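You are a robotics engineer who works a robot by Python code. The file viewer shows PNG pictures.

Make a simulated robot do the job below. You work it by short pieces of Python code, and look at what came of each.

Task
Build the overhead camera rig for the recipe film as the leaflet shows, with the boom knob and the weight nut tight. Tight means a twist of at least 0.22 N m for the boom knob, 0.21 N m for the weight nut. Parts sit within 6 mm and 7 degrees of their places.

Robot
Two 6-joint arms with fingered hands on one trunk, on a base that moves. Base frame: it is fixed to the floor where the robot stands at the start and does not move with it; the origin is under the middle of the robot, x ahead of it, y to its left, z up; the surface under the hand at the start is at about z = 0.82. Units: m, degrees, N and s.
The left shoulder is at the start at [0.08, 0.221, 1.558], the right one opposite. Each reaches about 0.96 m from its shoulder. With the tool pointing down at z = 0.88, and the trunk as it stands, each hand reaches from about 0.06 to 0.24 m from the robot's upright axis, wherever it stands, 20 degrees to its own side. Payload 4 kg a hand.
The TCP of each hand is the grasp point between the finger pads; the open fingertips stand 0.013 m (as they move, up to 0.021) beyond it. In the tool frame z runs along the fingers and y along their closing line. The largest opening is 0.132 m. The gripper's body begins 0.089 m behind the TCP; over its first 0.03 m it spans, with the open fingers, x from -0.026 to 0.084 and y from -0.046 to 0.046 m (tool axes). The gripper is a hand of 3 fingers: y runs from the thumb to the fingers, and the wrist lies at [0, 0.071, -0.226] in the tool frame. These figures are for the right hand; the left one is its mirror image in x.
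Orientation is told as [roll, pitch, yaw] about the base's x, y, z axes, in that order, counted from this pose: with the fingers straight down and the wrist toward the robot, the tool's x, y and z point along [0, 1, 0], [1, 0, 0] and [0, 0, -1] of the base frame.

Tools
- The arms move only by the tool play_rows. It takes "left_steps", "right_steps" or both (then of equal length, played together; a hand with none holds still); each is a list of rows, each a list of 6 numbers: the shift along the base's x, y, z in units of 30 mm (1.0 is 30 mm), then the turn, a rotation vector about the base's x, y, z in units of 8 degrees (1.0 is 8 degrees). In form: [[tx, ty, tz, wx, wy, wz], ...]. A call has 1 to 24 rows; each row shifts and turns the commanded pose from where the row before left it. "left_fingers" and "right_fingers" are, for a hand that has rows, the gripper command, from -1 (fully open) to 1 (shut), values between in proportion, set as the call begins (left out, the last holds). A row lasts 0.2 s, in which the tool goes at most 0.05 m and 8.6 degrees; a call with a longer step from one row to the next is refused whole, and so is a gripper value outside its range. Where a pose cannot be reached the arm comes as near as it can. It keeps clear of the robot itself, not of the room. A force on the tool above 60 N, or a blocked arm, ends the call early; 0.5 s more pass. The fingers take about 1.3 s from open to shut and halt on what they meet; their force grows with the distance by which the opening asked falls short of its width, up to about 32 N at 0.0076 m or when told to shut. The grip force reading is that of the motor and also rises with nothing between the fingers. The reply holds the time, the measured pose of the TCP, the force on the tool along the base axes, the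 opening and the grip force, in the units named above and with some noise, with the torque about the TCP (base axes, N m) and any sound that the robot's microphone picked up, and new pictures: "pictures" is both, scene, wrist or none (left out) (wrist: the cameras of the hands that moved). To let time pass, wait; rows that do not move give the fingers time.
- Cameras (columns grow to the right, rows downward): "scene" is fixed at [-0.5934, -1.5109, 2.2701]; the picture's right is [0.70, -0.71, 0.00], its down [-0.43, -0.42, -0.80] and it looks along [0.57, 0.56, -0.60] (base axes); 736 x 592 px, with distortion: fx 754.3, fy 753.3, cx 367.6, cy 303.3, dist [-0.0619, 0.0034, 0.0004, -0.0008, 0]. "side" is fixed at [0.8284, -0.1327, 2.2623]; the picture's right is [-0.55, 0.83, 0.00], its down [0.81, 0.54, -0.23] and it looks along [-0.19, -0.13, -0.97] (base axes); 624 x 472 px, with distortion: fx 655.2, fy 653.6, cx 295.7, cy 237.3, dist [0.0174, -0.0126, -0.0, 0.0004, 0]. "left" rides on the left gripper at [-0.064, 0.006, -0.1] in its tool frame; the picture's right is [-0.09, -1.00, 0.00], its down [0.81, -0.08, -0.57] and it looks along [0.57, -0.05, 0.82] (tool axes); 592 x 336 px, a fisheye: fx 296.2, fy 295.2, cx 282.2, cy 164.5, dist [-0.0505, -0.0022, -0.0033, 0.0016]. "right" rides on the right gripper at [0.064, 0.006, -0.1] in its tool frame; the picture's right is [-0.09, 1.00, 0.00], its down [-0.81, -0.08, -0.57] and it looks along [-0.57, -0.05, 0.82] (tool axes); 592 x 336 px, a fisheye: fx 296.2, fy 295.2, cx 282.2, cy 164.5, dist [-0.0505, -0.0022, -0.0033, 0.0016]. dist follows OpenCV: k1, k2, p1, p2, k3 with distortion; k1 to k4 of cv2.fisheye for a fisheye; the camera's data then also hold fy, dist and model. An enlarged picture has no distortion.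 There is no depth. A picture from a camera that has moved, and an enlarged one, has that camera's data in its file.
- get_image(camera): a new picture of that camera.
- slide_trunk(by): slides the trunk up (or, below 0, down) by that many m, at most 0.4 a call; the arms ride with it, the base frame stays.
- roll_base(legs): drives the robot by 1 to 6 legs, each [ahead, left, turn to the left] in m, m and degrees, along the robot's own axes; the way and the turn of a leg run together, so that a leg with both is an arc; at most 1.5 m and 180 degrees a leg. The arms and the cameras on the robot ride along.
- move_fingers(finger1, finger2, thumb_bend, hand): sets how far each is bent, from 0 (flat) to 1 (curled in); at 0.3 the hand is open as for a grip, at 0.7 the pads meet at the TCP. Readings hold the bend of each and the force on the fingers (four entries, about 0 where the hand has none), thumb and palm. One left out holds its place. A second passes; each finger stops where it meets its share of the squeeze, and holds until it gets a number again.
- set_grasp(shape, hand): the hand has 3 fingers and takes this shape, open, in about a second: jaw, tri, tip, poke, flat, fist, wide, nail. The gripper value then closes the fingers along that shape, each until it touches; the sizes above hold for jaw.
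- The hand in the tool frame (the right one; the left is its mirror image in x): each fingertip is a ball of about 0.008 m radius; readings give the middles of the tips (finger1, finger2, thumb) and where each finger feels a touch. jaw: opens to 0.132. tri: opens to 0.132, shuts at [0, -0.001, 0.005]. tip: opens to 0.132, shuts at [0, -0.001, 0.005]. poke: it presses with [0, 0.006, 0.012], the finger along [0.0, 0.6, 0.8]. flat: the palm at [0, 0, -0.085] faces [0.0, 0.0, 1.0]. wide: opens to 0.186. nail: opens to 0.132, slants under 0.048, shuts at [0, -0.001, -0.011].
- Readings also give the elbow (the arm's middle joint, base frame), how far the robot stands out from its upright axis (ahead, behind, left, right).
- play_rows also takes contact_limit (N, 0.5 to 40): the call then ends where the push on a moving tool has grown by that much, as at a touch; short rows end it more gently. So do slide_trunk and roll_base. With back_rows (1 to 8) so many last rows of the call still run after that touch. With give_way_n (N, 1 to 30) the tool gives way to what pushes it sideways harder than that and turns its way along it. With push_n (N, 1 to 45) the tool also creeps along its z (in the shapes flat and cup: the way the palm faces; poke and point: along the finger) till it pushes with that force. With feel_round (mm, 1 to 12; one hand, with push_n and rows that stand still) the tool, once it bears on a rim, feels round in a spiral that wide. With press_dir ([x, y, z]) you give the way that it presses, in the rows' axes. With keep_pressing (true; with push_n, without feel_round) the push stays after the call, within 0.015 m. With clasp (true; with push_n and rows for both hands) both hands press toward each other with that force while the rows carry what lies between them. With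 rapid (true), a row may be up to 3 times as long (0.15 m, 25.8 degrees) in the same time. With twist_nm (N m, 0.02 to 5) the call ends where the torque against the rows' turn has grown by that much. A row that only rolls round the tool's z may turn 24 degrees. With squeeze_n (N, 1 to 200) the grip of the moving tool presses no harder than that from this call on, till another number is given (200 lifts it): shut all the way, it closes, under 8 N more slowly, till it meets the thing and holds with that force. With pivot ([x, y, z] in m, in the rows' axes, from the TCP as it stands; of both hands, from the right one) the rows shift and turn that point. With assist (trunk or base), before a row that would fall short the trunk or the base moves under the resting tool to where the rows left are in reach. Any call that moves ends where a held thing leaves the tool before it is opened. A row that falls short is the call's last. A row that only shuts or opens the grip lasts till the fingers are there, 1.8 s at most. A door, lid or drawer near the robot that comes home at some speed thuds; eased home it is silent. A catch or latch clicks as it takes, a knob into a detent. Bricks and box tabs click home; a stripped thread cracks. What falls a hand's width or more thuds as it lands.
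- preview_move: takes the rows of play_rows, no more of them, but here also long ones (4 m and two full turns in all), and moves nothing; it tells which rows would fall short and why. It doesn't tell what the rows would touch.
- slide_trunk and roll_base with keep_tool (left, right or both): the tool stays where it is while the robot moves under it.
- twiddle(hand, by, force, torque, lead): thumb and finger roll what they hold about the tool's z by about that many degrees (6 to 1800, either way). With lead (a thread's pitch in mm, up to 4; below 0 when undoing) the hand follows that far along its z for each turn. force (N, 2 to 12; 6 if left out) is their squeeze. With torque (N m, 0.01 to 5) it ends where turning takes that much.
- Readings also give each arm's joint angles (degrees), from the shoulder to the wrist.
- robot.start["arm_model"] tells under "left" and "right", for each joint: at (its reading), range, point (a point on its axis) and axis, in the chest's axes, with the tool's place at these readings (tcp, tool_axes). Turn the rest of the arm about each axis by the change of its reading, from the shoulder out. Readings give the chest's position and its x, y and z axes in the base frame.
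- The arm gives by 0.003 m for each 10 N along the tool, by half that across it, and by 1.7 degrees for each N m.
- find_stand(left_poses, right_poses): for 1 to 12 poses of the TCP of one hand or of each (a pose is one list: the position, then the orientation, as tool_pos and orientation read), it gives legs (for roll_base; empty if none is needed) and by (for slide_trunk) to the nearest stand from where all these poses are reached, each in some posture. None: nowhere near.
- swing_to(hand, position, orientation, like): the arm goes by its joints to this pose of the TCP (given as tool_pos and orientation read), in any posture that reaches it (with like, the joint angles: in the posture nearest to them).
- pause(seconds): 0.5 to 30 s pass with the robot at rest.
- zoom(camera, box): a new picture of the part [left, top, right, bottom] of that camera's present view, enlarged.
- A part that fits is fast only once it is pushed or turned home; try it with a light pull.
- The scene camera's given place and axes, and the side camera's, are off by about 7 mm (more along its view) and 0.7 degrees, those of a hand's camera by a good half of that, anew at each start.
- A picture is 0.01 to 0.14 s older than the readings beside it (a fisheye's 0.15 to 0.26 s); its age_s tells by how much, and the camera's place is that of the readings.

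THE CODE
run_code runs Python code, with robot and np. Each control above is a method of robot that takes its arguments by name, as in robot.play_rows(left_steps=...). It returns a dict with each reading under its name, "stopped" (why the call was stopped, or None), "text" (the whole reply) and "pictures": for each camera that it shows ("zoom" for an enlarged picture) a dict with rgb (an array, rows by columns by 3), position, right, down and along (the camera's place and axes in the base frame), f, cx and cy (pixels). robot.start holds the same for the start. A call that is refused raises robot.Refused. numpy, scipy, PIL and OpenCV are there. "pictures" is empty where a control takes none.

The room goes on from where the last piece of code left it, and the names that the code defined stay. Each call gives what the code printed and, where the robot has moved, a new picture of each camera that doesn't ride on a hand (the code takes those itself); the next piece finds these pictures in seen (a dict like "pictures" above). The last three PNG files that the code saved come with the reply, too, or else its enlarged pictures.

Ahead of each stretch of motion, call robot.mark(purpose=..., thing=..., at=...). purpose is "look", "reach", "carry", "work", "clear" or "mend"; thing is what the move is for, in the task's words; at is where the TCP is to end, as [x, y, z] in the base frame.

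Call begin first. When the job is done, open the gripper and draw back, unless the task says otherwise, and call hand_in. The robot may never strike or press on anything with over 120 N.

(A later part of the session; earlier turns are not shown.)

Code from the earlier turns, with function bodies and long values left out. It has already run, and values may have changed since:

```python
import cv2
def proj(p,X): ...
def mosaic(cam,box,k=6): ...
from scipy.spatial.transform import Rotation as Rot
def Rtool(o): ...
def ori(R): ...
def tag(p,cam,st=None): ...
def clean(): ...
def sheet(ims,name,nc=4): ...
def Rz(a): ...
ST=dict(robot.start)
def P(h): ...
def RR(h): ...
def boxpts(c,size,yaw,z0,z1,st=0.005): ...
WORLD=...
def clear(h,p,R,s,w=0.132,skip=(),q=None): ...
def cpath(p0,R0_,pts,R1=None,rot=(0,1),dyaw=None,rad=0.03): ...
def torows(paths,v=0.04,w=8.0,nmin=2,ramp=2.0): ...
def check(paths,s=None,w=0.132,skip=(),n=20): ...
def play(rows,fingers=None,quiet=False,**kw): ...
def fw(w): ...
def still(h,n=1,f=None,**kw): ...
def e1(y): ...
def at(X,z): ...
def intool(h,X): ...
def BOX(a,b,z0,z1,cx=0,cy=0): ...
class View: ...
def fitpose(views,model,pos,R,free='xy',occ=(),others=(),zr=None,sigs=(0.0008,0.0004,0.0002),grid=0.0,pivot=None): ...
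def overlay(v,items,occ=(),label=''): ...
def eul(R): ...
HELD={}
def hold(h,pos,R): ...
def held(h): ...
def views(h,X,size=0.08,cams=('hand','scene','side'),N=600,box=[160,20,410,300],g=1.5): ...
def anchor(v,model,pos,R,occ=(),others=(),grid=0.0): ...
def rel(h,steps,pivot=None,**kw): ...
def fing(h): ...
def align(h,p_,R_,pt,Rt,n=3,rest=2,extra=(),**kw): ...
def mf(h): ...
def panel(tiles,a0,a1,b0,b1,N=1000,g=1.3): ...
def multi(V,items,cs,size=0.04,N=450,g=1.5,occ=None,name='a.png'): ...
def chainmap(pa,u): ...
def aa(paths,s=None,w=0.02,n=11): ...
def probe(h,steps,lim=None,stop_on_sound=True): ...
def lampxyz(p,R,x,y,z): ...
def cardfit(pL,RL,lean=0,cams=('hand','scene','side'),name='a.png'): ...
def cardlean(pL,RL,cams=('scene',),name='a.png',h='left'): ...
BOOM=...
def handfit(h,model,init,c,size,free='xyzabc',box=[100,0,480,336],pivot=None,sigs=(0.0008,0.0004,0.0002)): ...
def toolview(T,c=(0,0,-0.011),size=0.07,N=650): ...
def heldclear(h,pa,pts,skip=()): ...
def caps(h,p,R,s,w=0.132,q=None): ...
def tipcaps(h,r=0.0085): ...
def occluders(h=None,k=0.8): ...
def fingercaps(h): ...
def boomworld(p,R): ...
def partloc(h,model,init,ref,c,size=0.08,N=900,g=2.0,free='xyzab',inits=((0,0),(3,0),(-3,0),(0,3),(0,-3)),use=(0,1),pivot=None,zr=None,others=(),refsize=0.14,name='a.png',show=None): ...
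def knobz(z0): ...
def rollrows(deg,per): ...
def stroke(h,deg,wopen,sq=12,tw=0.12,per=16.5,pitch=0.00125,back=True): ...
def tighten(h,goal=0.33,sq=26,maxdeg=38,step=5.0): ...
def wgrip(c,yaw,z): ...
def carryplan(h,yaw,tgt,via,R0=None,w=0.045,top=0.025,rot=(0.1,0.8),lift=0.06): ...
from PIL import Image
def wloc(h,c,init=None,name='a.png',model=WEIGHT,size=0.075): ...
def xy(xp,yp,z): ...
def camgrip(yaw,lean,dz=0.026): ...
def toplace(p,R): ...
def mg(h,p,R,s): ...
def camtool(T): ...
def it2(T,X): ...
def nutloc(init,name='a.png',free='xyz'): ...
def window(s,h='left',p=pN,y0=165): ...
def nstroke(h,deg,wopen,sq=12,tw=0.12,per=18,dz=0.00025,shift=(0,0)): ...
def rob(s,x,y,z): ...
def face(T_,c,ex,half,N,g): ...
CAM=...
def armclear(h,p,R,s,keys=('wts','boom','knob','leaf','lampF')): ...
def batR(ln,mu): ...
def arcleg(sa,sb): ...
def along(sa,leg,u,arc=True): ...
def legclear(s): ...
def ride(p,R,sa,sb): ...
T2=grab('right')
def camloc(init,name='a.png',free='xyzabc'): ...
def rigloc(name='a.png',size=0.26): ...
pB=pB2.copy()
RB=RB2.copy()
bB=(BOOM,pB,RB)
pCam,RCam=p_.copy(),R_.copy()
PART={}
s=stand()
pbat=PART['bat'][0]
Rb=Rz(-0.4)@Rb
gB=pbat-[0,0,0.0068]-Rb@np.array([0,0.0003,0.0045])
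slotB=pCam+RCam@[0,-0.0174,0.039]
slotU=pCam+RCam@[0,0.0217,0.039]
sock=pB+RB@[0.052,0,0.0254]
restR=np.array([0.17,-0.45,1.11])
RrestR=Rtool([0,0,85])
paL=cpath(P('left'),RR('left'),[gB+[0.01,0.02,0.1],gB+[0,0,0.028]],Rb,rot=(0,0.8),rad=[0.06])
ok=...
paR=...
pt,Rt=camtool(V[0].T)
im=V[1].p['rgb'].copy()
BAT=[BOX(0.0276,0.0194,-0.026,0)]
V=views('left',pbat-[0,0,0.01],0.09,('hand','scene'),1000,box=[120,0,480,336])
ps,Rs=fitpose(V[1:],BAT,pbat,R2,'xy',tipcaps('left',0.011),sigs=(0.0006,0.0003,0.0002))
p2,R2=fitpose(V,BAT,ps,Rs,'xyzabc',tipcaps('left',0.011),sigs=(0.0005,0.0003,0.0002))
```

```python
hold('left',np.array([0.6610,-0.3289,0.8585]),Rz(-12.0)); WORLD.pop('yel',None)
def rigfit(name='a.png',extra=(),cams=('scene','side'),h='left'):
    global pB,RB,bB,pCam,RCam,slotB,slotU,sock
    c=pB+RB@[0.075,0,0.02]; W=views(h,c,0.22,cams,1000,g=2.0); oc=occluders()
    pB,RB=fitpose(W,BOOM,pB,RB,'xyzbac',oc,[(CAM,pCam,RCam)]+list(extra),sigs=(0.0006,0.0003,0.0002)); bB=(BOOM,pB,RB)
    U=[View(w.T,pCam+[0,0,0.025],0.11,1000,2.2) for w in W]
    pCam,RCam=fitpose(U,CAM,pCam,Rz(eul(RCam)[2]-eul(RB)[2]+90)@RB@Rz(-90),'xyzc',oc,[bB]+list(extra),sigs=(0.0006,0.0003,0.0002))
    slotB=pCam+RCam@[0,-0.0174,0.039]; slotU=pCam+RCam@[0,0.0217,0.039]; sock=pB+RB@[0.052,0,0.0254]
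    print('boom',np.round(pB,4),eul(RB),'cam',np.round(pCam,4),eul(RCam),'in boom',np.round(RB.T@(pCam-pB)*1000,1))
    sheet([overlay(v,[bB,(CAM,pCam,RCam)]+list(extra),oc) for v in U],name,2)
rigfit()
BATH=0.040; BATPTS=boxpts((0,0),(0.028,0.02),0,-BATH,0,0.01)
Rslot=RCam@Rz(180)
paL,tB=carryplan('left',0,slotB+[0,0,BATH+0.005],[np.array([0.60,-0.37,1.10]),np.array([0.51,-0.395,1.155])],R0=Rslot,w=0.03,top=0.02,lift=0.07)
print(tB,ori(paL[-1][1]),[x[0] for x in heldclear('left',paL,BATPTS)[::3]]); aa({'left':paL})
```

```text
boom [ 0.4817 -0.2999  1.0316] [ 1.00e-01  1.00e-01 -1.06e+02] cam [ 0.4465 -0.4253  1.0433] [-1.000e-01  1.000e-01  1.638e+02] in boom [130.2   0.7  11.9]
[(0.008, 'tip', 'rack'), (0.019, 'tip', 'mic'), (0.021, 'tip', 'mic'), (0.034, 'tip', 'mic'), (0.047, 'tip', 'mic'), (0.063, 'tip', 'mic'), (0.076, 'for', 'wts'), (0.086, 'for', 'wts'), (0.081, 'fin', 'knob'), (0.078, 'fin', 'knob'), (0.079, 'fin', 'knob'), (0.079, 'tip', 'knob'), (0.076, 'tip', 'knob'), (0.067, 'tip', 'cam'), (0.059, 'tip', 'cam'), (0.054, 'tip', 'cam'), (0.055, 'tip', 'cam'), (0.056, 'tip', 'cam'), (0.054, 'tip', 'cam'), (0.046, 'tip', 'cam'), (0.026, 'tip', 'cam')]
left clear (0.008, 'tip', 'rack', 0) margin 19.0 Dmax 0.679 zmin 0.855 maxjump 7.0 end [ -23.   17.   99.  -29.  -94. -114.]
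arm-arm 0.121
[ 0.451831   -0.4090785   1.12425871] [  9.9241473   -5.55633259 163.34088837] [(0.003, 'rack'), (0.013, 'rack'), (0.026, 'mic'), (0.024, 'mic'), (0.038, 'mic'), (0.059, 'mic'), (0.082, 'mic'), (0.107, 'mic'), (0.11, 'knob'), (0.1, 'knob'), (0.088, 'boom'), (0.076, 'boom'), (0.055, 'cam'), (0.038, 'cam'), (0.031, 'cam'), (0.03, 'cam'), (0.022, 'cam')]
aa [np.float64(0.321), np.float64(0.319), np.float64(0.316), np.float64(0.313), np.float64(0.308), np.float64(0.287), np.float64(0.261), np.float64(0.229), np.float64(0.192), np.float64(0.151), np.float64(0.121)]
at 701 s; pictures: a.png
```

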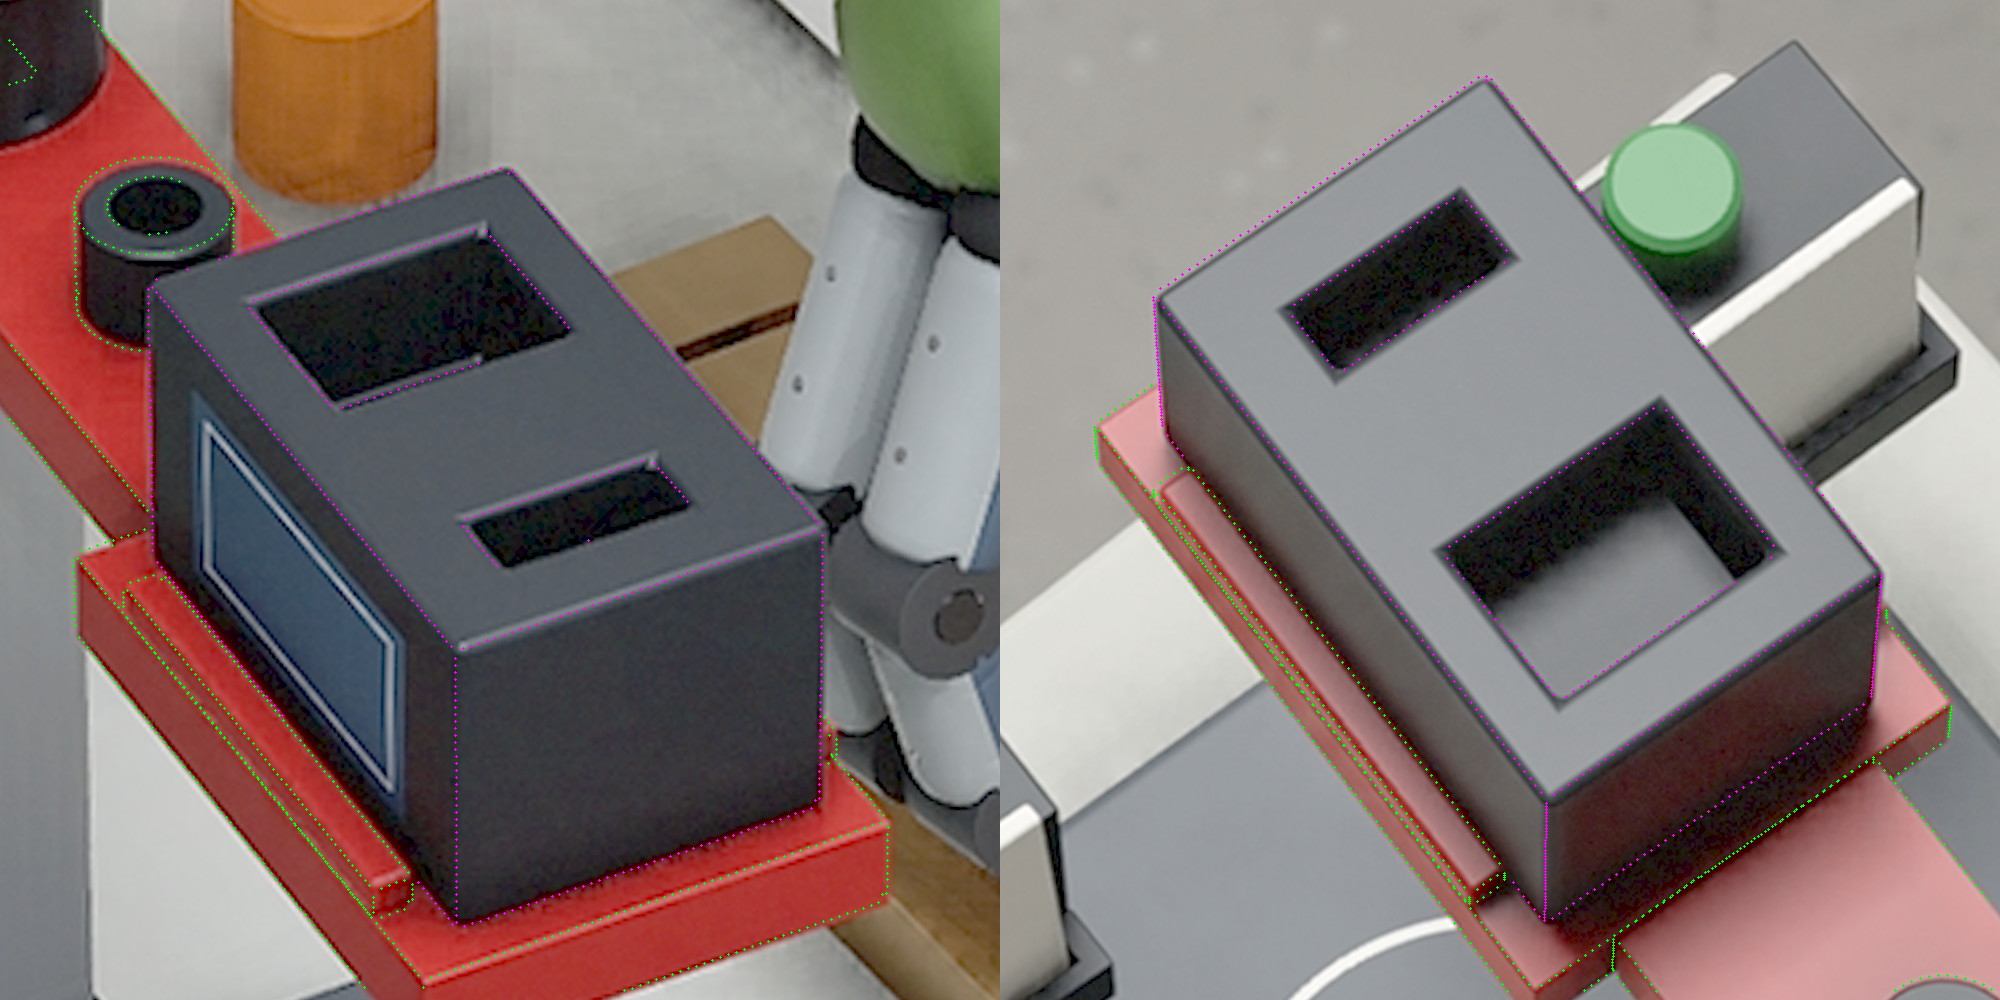

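```python
robot.mark(purpose='carry',thing='battery',at=(tB-[0,0,0.026]).tolist())
rows=torows({'left':paL},0.036,8)
r=play({'left':np.vstack([rows['left'],np.zeros((3,6))])}); fing('left')
def slotloc(M,H,slot,init,name='a.png',free='xyzabc',size=0.1,use=(0,1),extra=()):
    c=slot+[0,0,0.012]; W=views('left',c,size,('hand','scene','side'),1000,box=[80,0,500,336],g=2.0); oc=tipcaps('left',0.011)
    anchor(W[0],CAM,pCam,RCam,oc,[(M,)+tuple(init)]+list(extra),grid=0.002)
    p,R=fitpose([W[i] for i in use],M,init[0],init[1],free,oc,[(CAM,pCam,RCam)]+list(extra),sigs=(0.0008,0.0004,0.0002),pivot=(0,0,-H/2))
    Rs=RCam@Rz(180); bot=p+R@[0,0,-H]; print('top',np.round(Rs.T@(p-slot)*1000,2),'bottom',np.round(Rs.T@(bot-slot)*1000,2),'rot',np.round(np.degrees(Rot.from_matrix(Rs.T@R).as_rotvec()),2),'in tool',intool('left',p))
    multi(W[:2],[(M,p,R),(CAM,pCam,RCam)]+list(extra),[c],size*0.9,950,2.0,occ=oc,name=name); return p,R,W
BAT=[BOX(0.0276,0.0194,-0.038,0)]
p_,R_,W=slotloc(BAT,0.038,slotB,held('left'))
```

```text
t 704.9 stopped None
 left [0.4524, -0.411, 1.1267] [9.8, -5.3, 163.4] F[0.0, 0.5, -0.6] T[0.0, 0.04, 0.01] w 0.0250 g 11.5
 left_mean force: [-0.2, -0.33, -0.5] | left_touch: [[-0.0107, 0.0135, 0.0035], [0.0102, 0.0138, 0.0039], [0.0004, -0.0133, 0.0044]] | right_mean force: [0.04, -0.13, 0.09] | left joints allow a turn about the tool's z of: [50.0, -30.0]
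  tips [[-0.0118, 0.0188, 0.0043], [0.0115, 0.0195, 0.0049], [-0.0002, -0.0205, 0.0034]] forces [5.2, 5.6, 0.1, 0.1, 10.8, 0.0] bend [0.63, 0.63, 0.62]
anchor [-1.24  0.18  0.  ]
top [ 4.000e-02 -1.900e+00  4.777e+01] bottom [ 0.28 -2.51  9.78] rot [-0.92 -0.36 -0.01] in tool [ 0.57  2.14 -3.19]
at 705 s; pictures: scene, side, a.png
```

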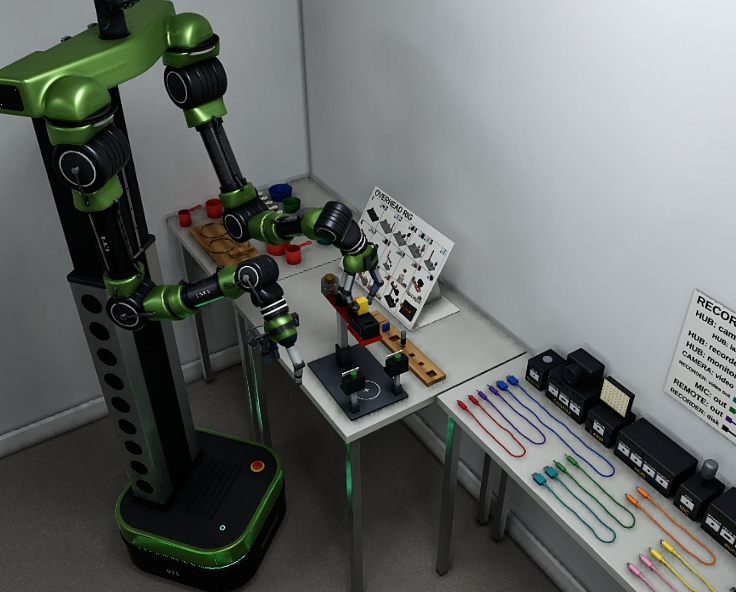

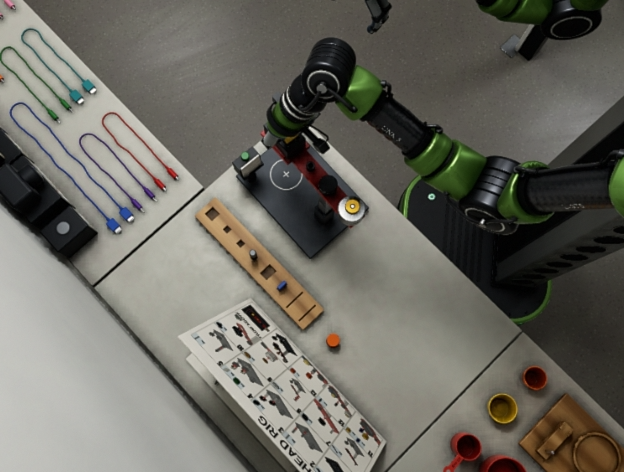

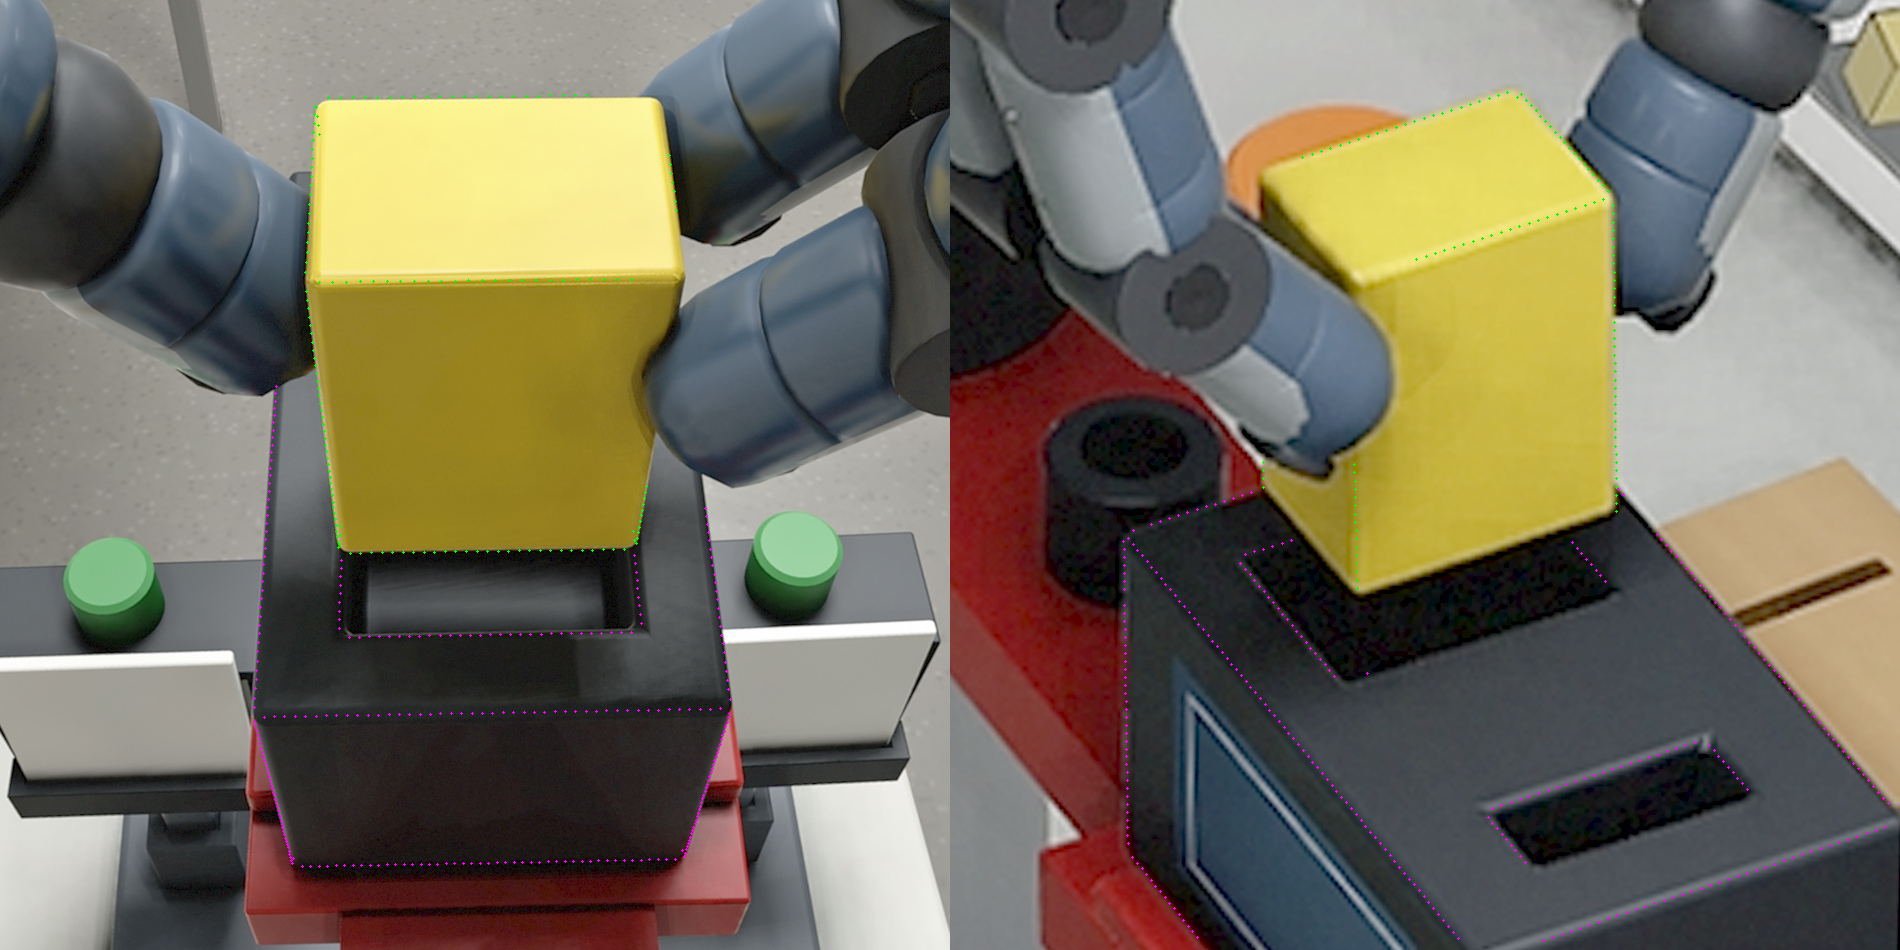

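```python
Rs=RCam@Rz(180); bot=p_+R_@[0,0,-0.038]
r=align('left',bot,R_,slotB+[0,0,0.003],Rs,n=2,rest=1,quiet=True)
r=rel('left',[((0,0,-6),None,3),((0,0,-12),None,3),((0,0,-10),None,5)],contact_limit=3)
r=still('left',2,quiet=True); print(mf('left'),ST['left_touch'],[l for l in r['text'].split('\n') if 'heard' in l])
p_,R_,W=slotloc([BOX(0.0276,0.0194,-0.016,0)],0.038,slotB,(at(slotB,P('left')[2]+0.003),Rs),free='xyz')
```

```text
t 707.6 stopped stopped in row 6 (left hand): the force on the tool changed by as much as was asked; the commanded pose now lies on the row's line, as far along as the tool got
 left [0.4519, -0.4074, 1.1079] [9.0, -5.6, 163.3] F[-0.5, 0.4, -3.3] T[0.0, 0.02, 0.01] w 0.0246 g 11.9
 left_touch: [[-0.0114, 0.0135, 0.0048], [0.0098, 0.0126, 0.0043], [0.0005, -0.0147, 0.0042]] | left joints allow a turn about the tool's z of: [50.0, -40.0] | stopped in row 6 (left hand): the force on the tool changed by as much as was asked; the commanded pose now lies on the row's line, as far along as the tool got
[-0.46  0.05 -2.33] [[-0.0114, 0.0134, 0.0041], [0.0112, 0.0128, 0.0037], [0.0002, -0.0145, 0.0042]] []
anchor [ 0.3  -1.02  0.  ]
top [ 0.71 -0.38 30.22] bottom [ 0.71 -0.38 -7.78] rot [0. 0. 0.] in tool [ 1.01  1.11 -3.47]
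at 708 s; pictures: scene, side, a.png
```

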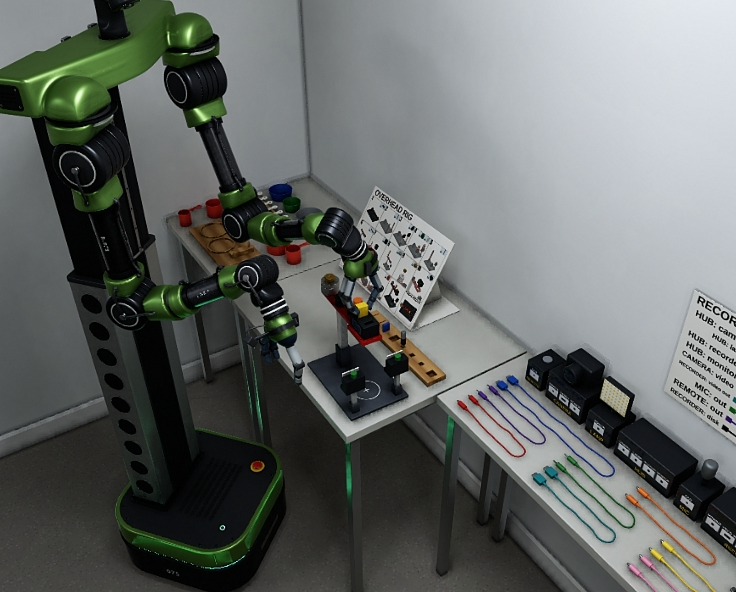

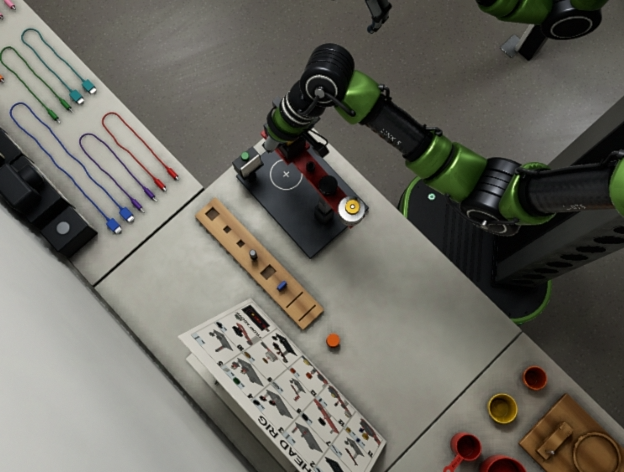

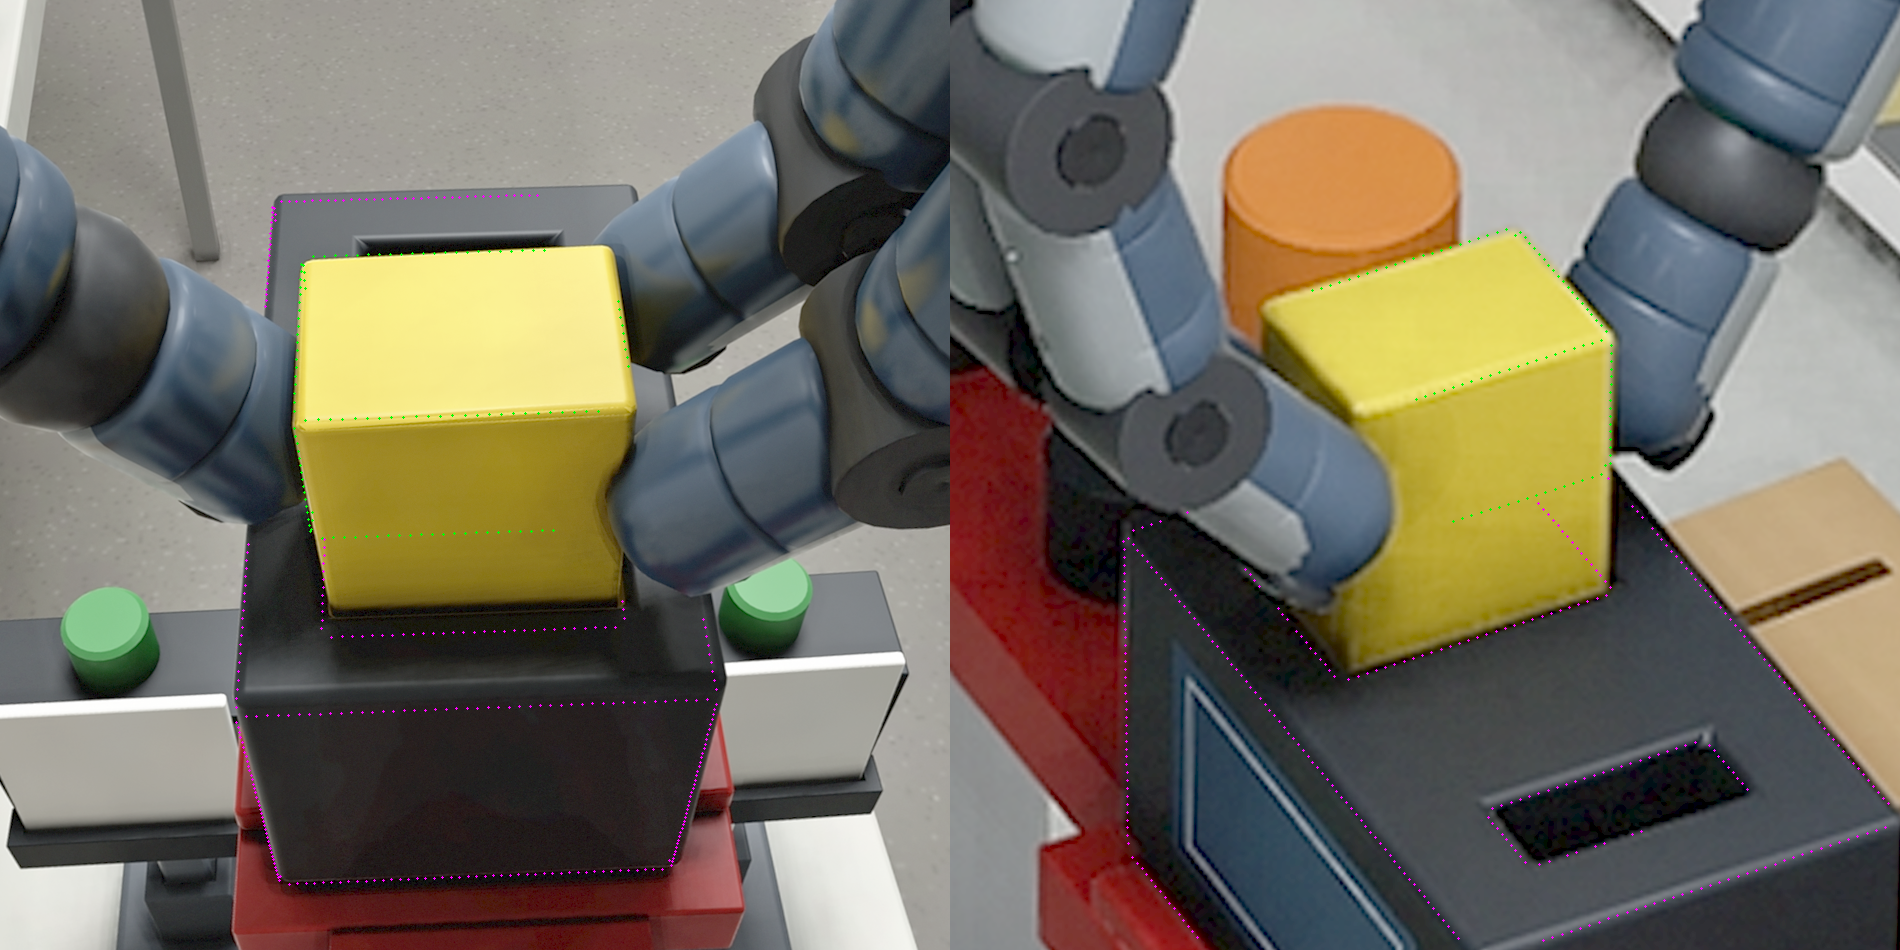

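```python
robot.mark(purpose='work',thing='battery',at=(P('left')-[0,0,0.012]).tolist())
probe('left',[-2,-2,-2,-2,-2,-1.5,-1.5],lim=8.0); print(ST['left_touch'])
```

```text
dz -2 z 1.1077 F [ 0.    0.07 -2.21] g 12.3  []
dz -2 z 1.1062 F [-0.07  0.1   1.19] g 12.1  []
dz -2 z 1.1048 F [-0.65  0.5   2.19] g 12.1  []
dz -2 z 1.103 F [-0.36 -0.35  3.71] g 12.0  []
dz -2 z 1.1025 F [-1.23 -0.05  5.47] g 11.9  []
dz -1.5 z 1.1001 F [-0.89  0.6   6.63] g 12.0  []
dz -1.5 z 1.1003 F [-0.83  0.6   8.11] g 11.7  []
[[-0.0117, 0.0128, 0.0043], [0.0089, 0.0141, 0.0036], [-0.0006, -0.0143, 0.0043]]
at 713 s; pictures: scene, side
```

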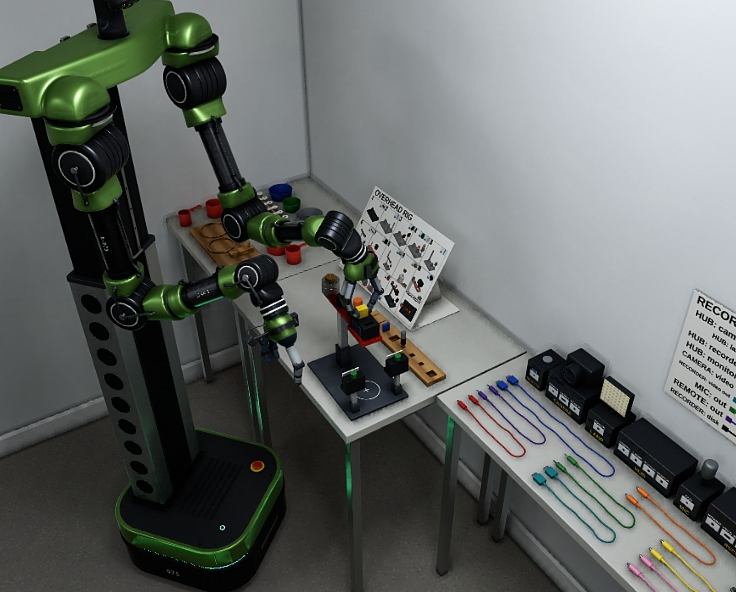

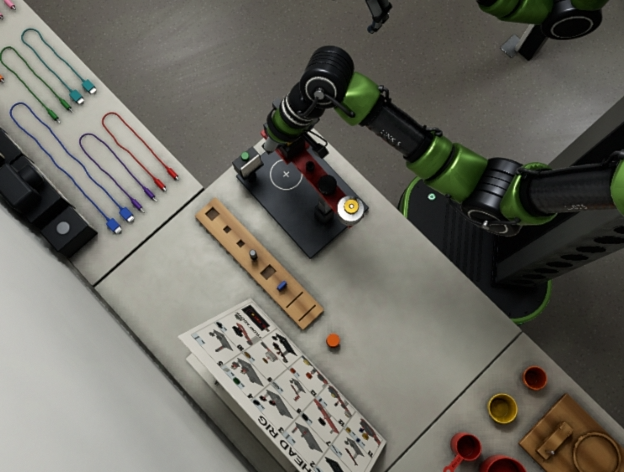

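```python
def depth(M,slotoff,name='a.png',extra=(),init=None):
    c=pCam+RCam@[0,slotoff,0.045]; W=views('left',c,0.11,('hand','scene'),1000,box=[80,0,500,336],g=2.2); oc=tipcaps('left',0.011)
    p0=init if init is not None else at(c,P('left')[2]+0.003)
    pc_,Rc_=fitpose(W[1:],CAM,pCam,RCam,'z',oc,[(M,p0,RCam)]+list(extra),sigs=(0.001,0.0005,0.0002))
    pc_,Rc_=fitpose(W[1:],CAM,pc_,Rc_,'xz',oc,[(M,p0,RCam)]+list(extra),sigs=(0.0005,0.0002))
    anchor(W[0],CAM,pc_,Rc_,oc,[(M,p0,RCam)]+list(extra),grid=0.003)
    p,R=fitpose(W,M,at(pc_+Rc_@[0,slotoff,0.039],p0[2]),Rc_,'xyz',oc,[(CAM,pc_,Rc_)]+list(extra),sigs=(0.001,0.0005,0.0002))
    print('camera moved',np.round((pc_-pCam)*1000,2),'part top over the camera',np.round(Rc_.T@(p-pc_)*1000-[0,slotoff*1000,39],2),'in tool',intool('left',p))
    multi(W,[(M,p,R),(CAM,pc_,Rc_)]+list(extra),[c],0.1,950,2.2,occ=oc,name=name); return p,R,W
p_,R_,W=depth([BOX(0.0276,0.0194,-0.018,0)],-0.0174)
# slot depth from the hand picture taken while the camera was carried
t=T2; pt,Rt=camtool(T2); pcT=pt+Rt@HELD['right'][0]; RcT=Rt@HELD['right'][1]
v=View(T2,pcT+[0,0,0.03],0.1,1000,2.4); pcT,RcT=fitpose([v],CAM,pcT,RcT,'xyzabc',tipcaps('right',0.001),sigs=(0.0008,0.0004,0.0002))
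im=overlay(v,[(CAM,pcT,RcT)],[])
for d,col in((0.015,(255,0,0)),(0.02,(255,255,0)),(0.025,(0,255,255))):
    for cy,a,b in((-0.0174,0.0142,0.0102),(0.0217,0.0114,0.004)):
        X=np.array([[-a,cy-b,0.039-d],[-a,cy+b,0.039-d]])@RcT.T+pcT; uv=np.round(proj(v.p,X)).astype(int); cv2.line(im,tuple(uv[0].tolist()),tuple(uv[1].tolist()),col,1)
Image.fromarray(im).save('b.png')
```

```text
anchor [-1.53 -1.31  0.  ]
camera moved [ 0.41  0.   -2.32] part top over the camera [-0.8   0.09 24.64] in tool [-0.4  -0.85 -4.61]
at 713 s; pictures: a.png, b.png
```

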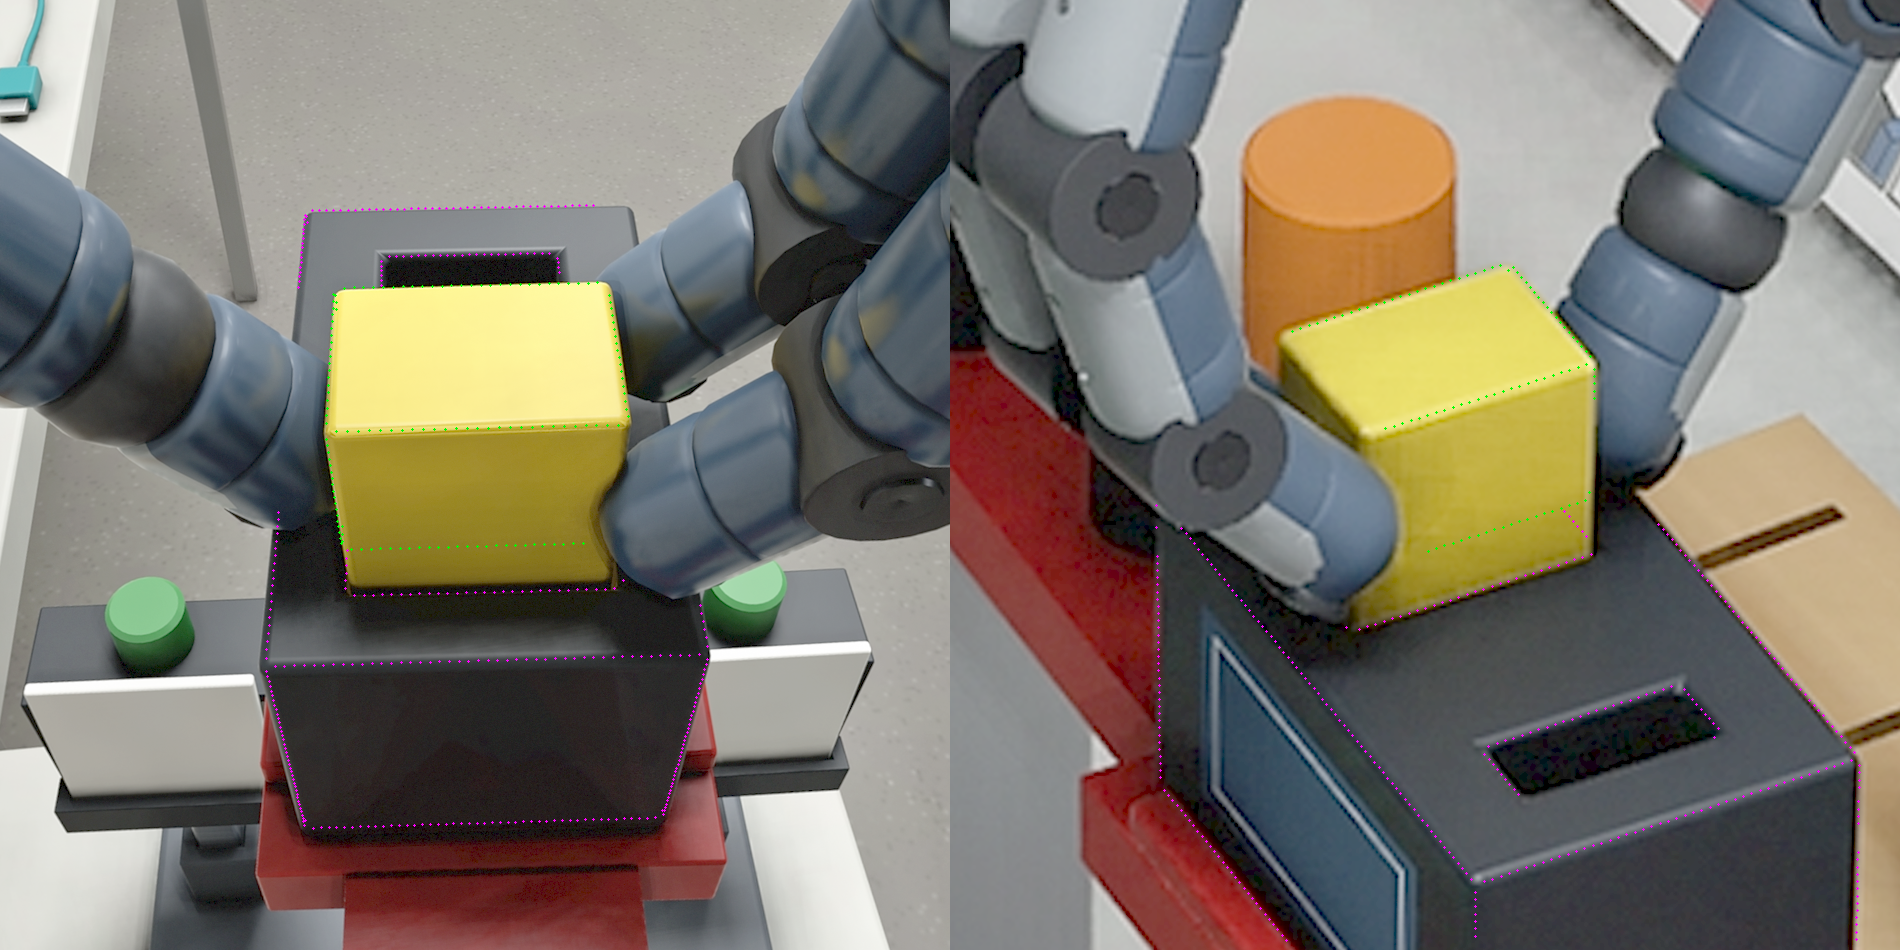

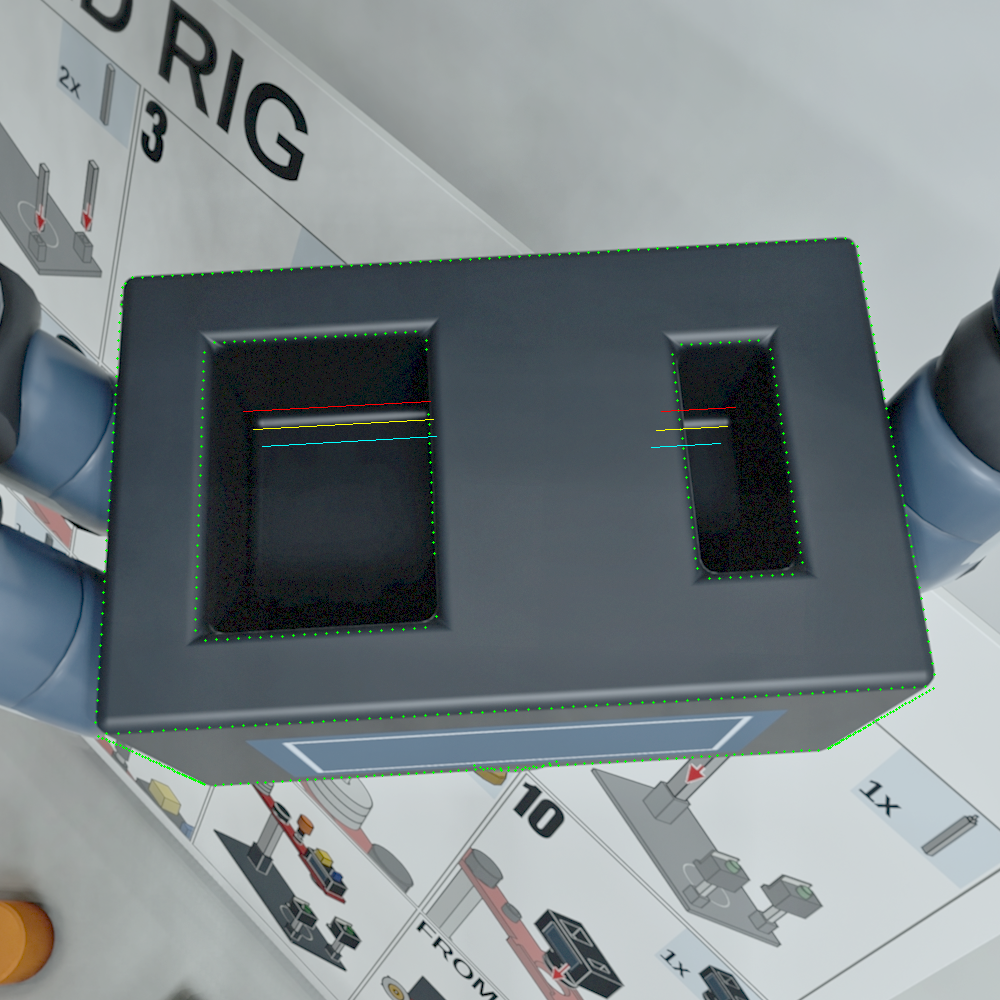

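```python
r=still('left',1,f=1,squeeze_n=24,quiet=True); print(ST['left_grip_force'],mf('left'))
def probe2(h,steps,lim):
    for dz in steps:
        r=rel(h,[((0,0,dz),None,1),((0,0,0),None,2)],quiet=True); ex=[l for l in r['text'].split('\n') if 'heard' in l]
        print('dz',dz,'z',ST[h+'_tool_pos'][2],'F',mf(h),'T',ST[h+'_ft_torque'],'g',ST[h+'_grip_force'],'touch z',[t[2] if not isinstance(t,str) and t is not None else None for t in ST[h+'_touch']] if isinstance(ST[h+'_touch'],list) else ST[h+'_touch'],r['stopped'] or '',ex)
        if r['stopped'] or mf(h)[2]>lim or ex: break
probe2('left',[-2,-2,-2,-2,-1.5],14)
p_,R_,W=depth([BOX(0.0276,0.0194,-0.016,0)],-0.0174)
```

```text
24.1 [-0.85  0.46  7.73]
dz -2 z 1.1 F [-0.73 -0.16  8.78] T [-0.03, 0.01, -0.01] g 24.1 touch z [0.0043, 0.0035, 0.0043]  []
dz -2 z 1.0999 F [-1.24 -1.77 10.94] T [-0.01, -0.06, 0.0] g 23.9 touch z [0.0039, 0.0035, 0.0055]  []
dz -2 z 1.0995 F [-0.89 -1.6  14.08] T [-0.04, -0.1, -0.04] g 24.0 touch z [0.0038, 0.0039, 0.0056]  []
anchor [-0.93 -3.05  0.  ]
camera moved [ 0.74  0.   -3.18] part top over the camera [-0.07 -0.18 23.67] in tool [-0.87 -0.04 -3.56]
at 716 s; pictures: scene, side, a.png
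```

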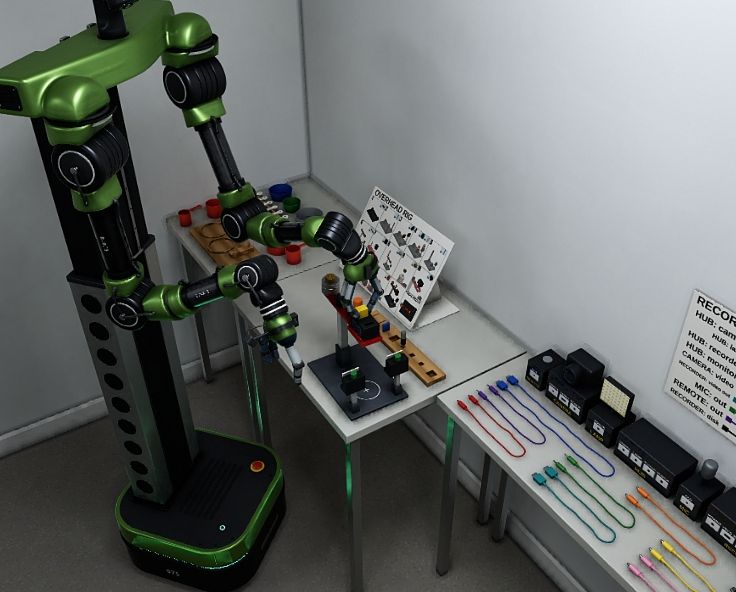

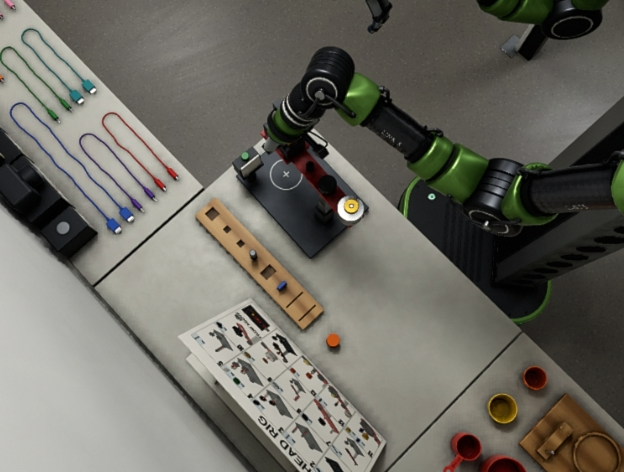

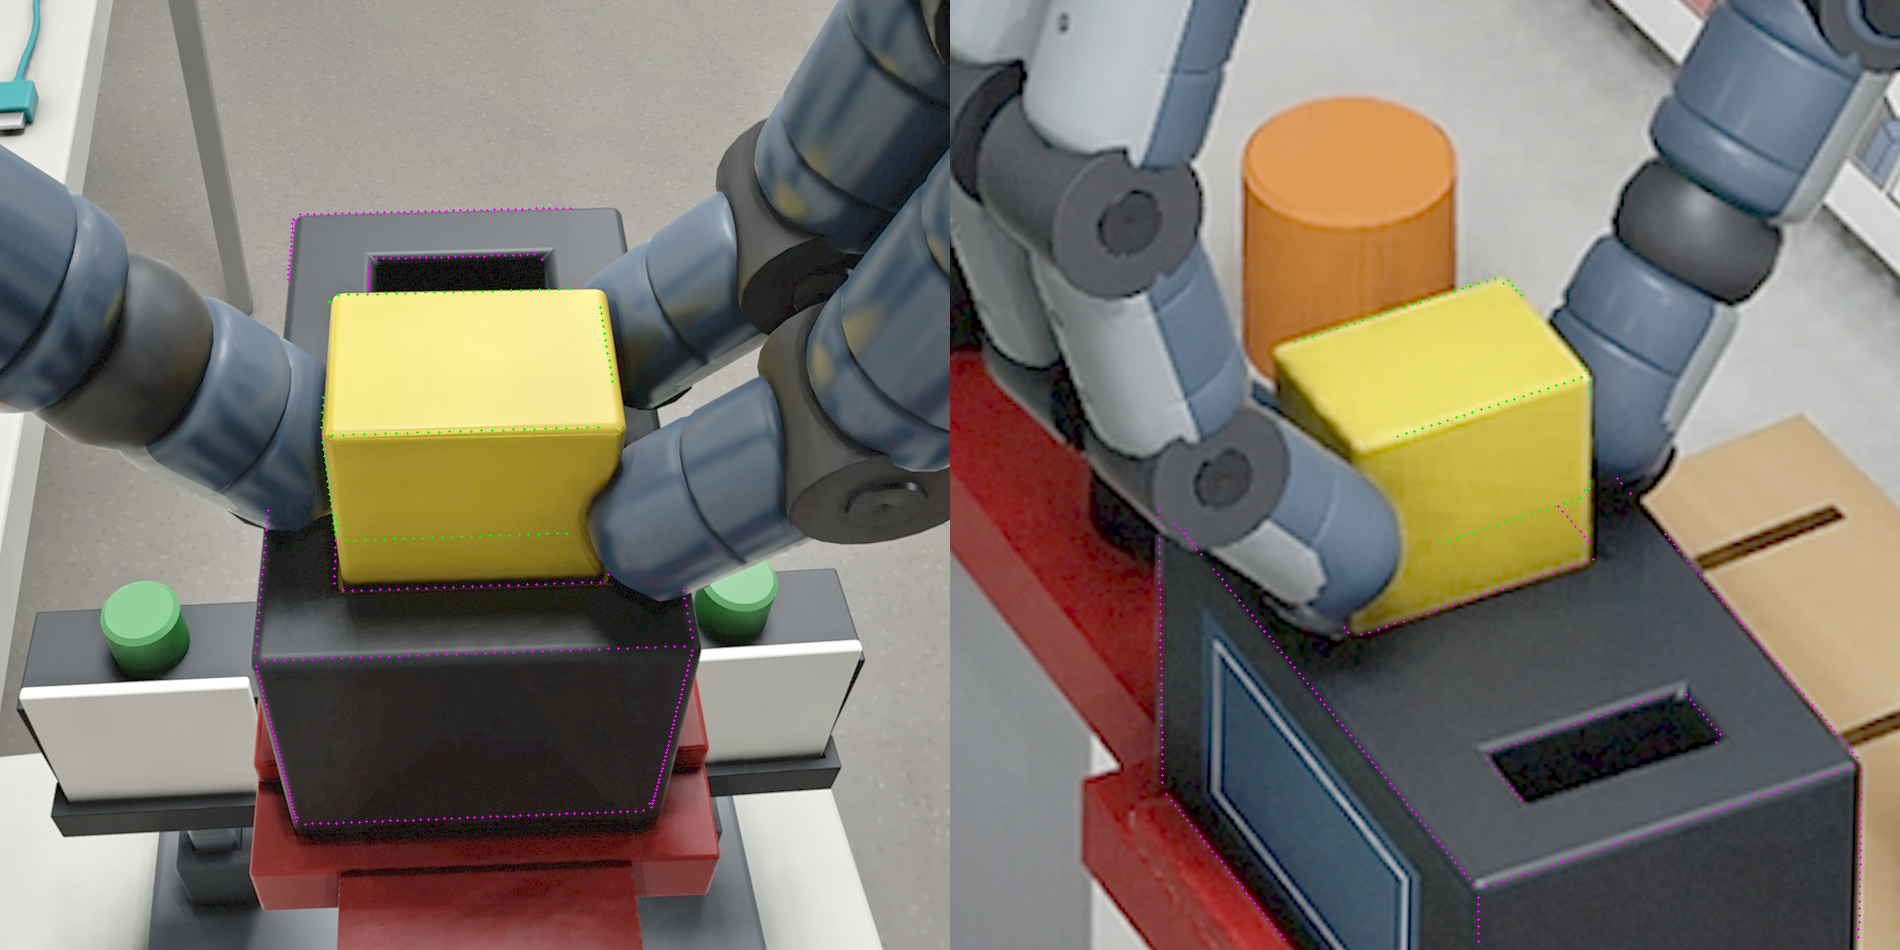

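```python
Tl=mosaic('side',[215,295,360,440]); [tag(t,'side') for t in Tl]; clean()
a=panel(Tl,0.21,0.41,0.0,0.26,N=950); b=panel(Tl,0.40,0.60,0.0,0.26,N=950); print(a.shape,b.shape)
Image.fromarray(np.hstack([a,b])).save('a.png')
a=panel(Tl,0.59,0.79,0.05,0.31,N=950); b=panel(Tl,0.02,0.22,0.0,0.26,N=950)
Image.fromarray(np.hstack([a,b])).save('b.png')
```

```text
(950, 1010, 3) (950, 1010, 3)
at 716 s; pictures: none, as the robot has not moved
```

```python
a=panel(Tl,0.21,0.41,0.0,0.26,N=900); b=panel(Tl,0.40,0.60,0.0,0.26,N=900)
Image.fromarray(np.hstack([a,b])).save('a.png')
a=panel(Tl,0.59,0.79,0.05,0.31,N=900); b=panel(Tl,0.02,0.22,0.0,0.26,N=900)
Image.fromarray(np.hstack([a,b])).save('b.png')
```

```text
at 716 s; pictures: a.png, b.png
```

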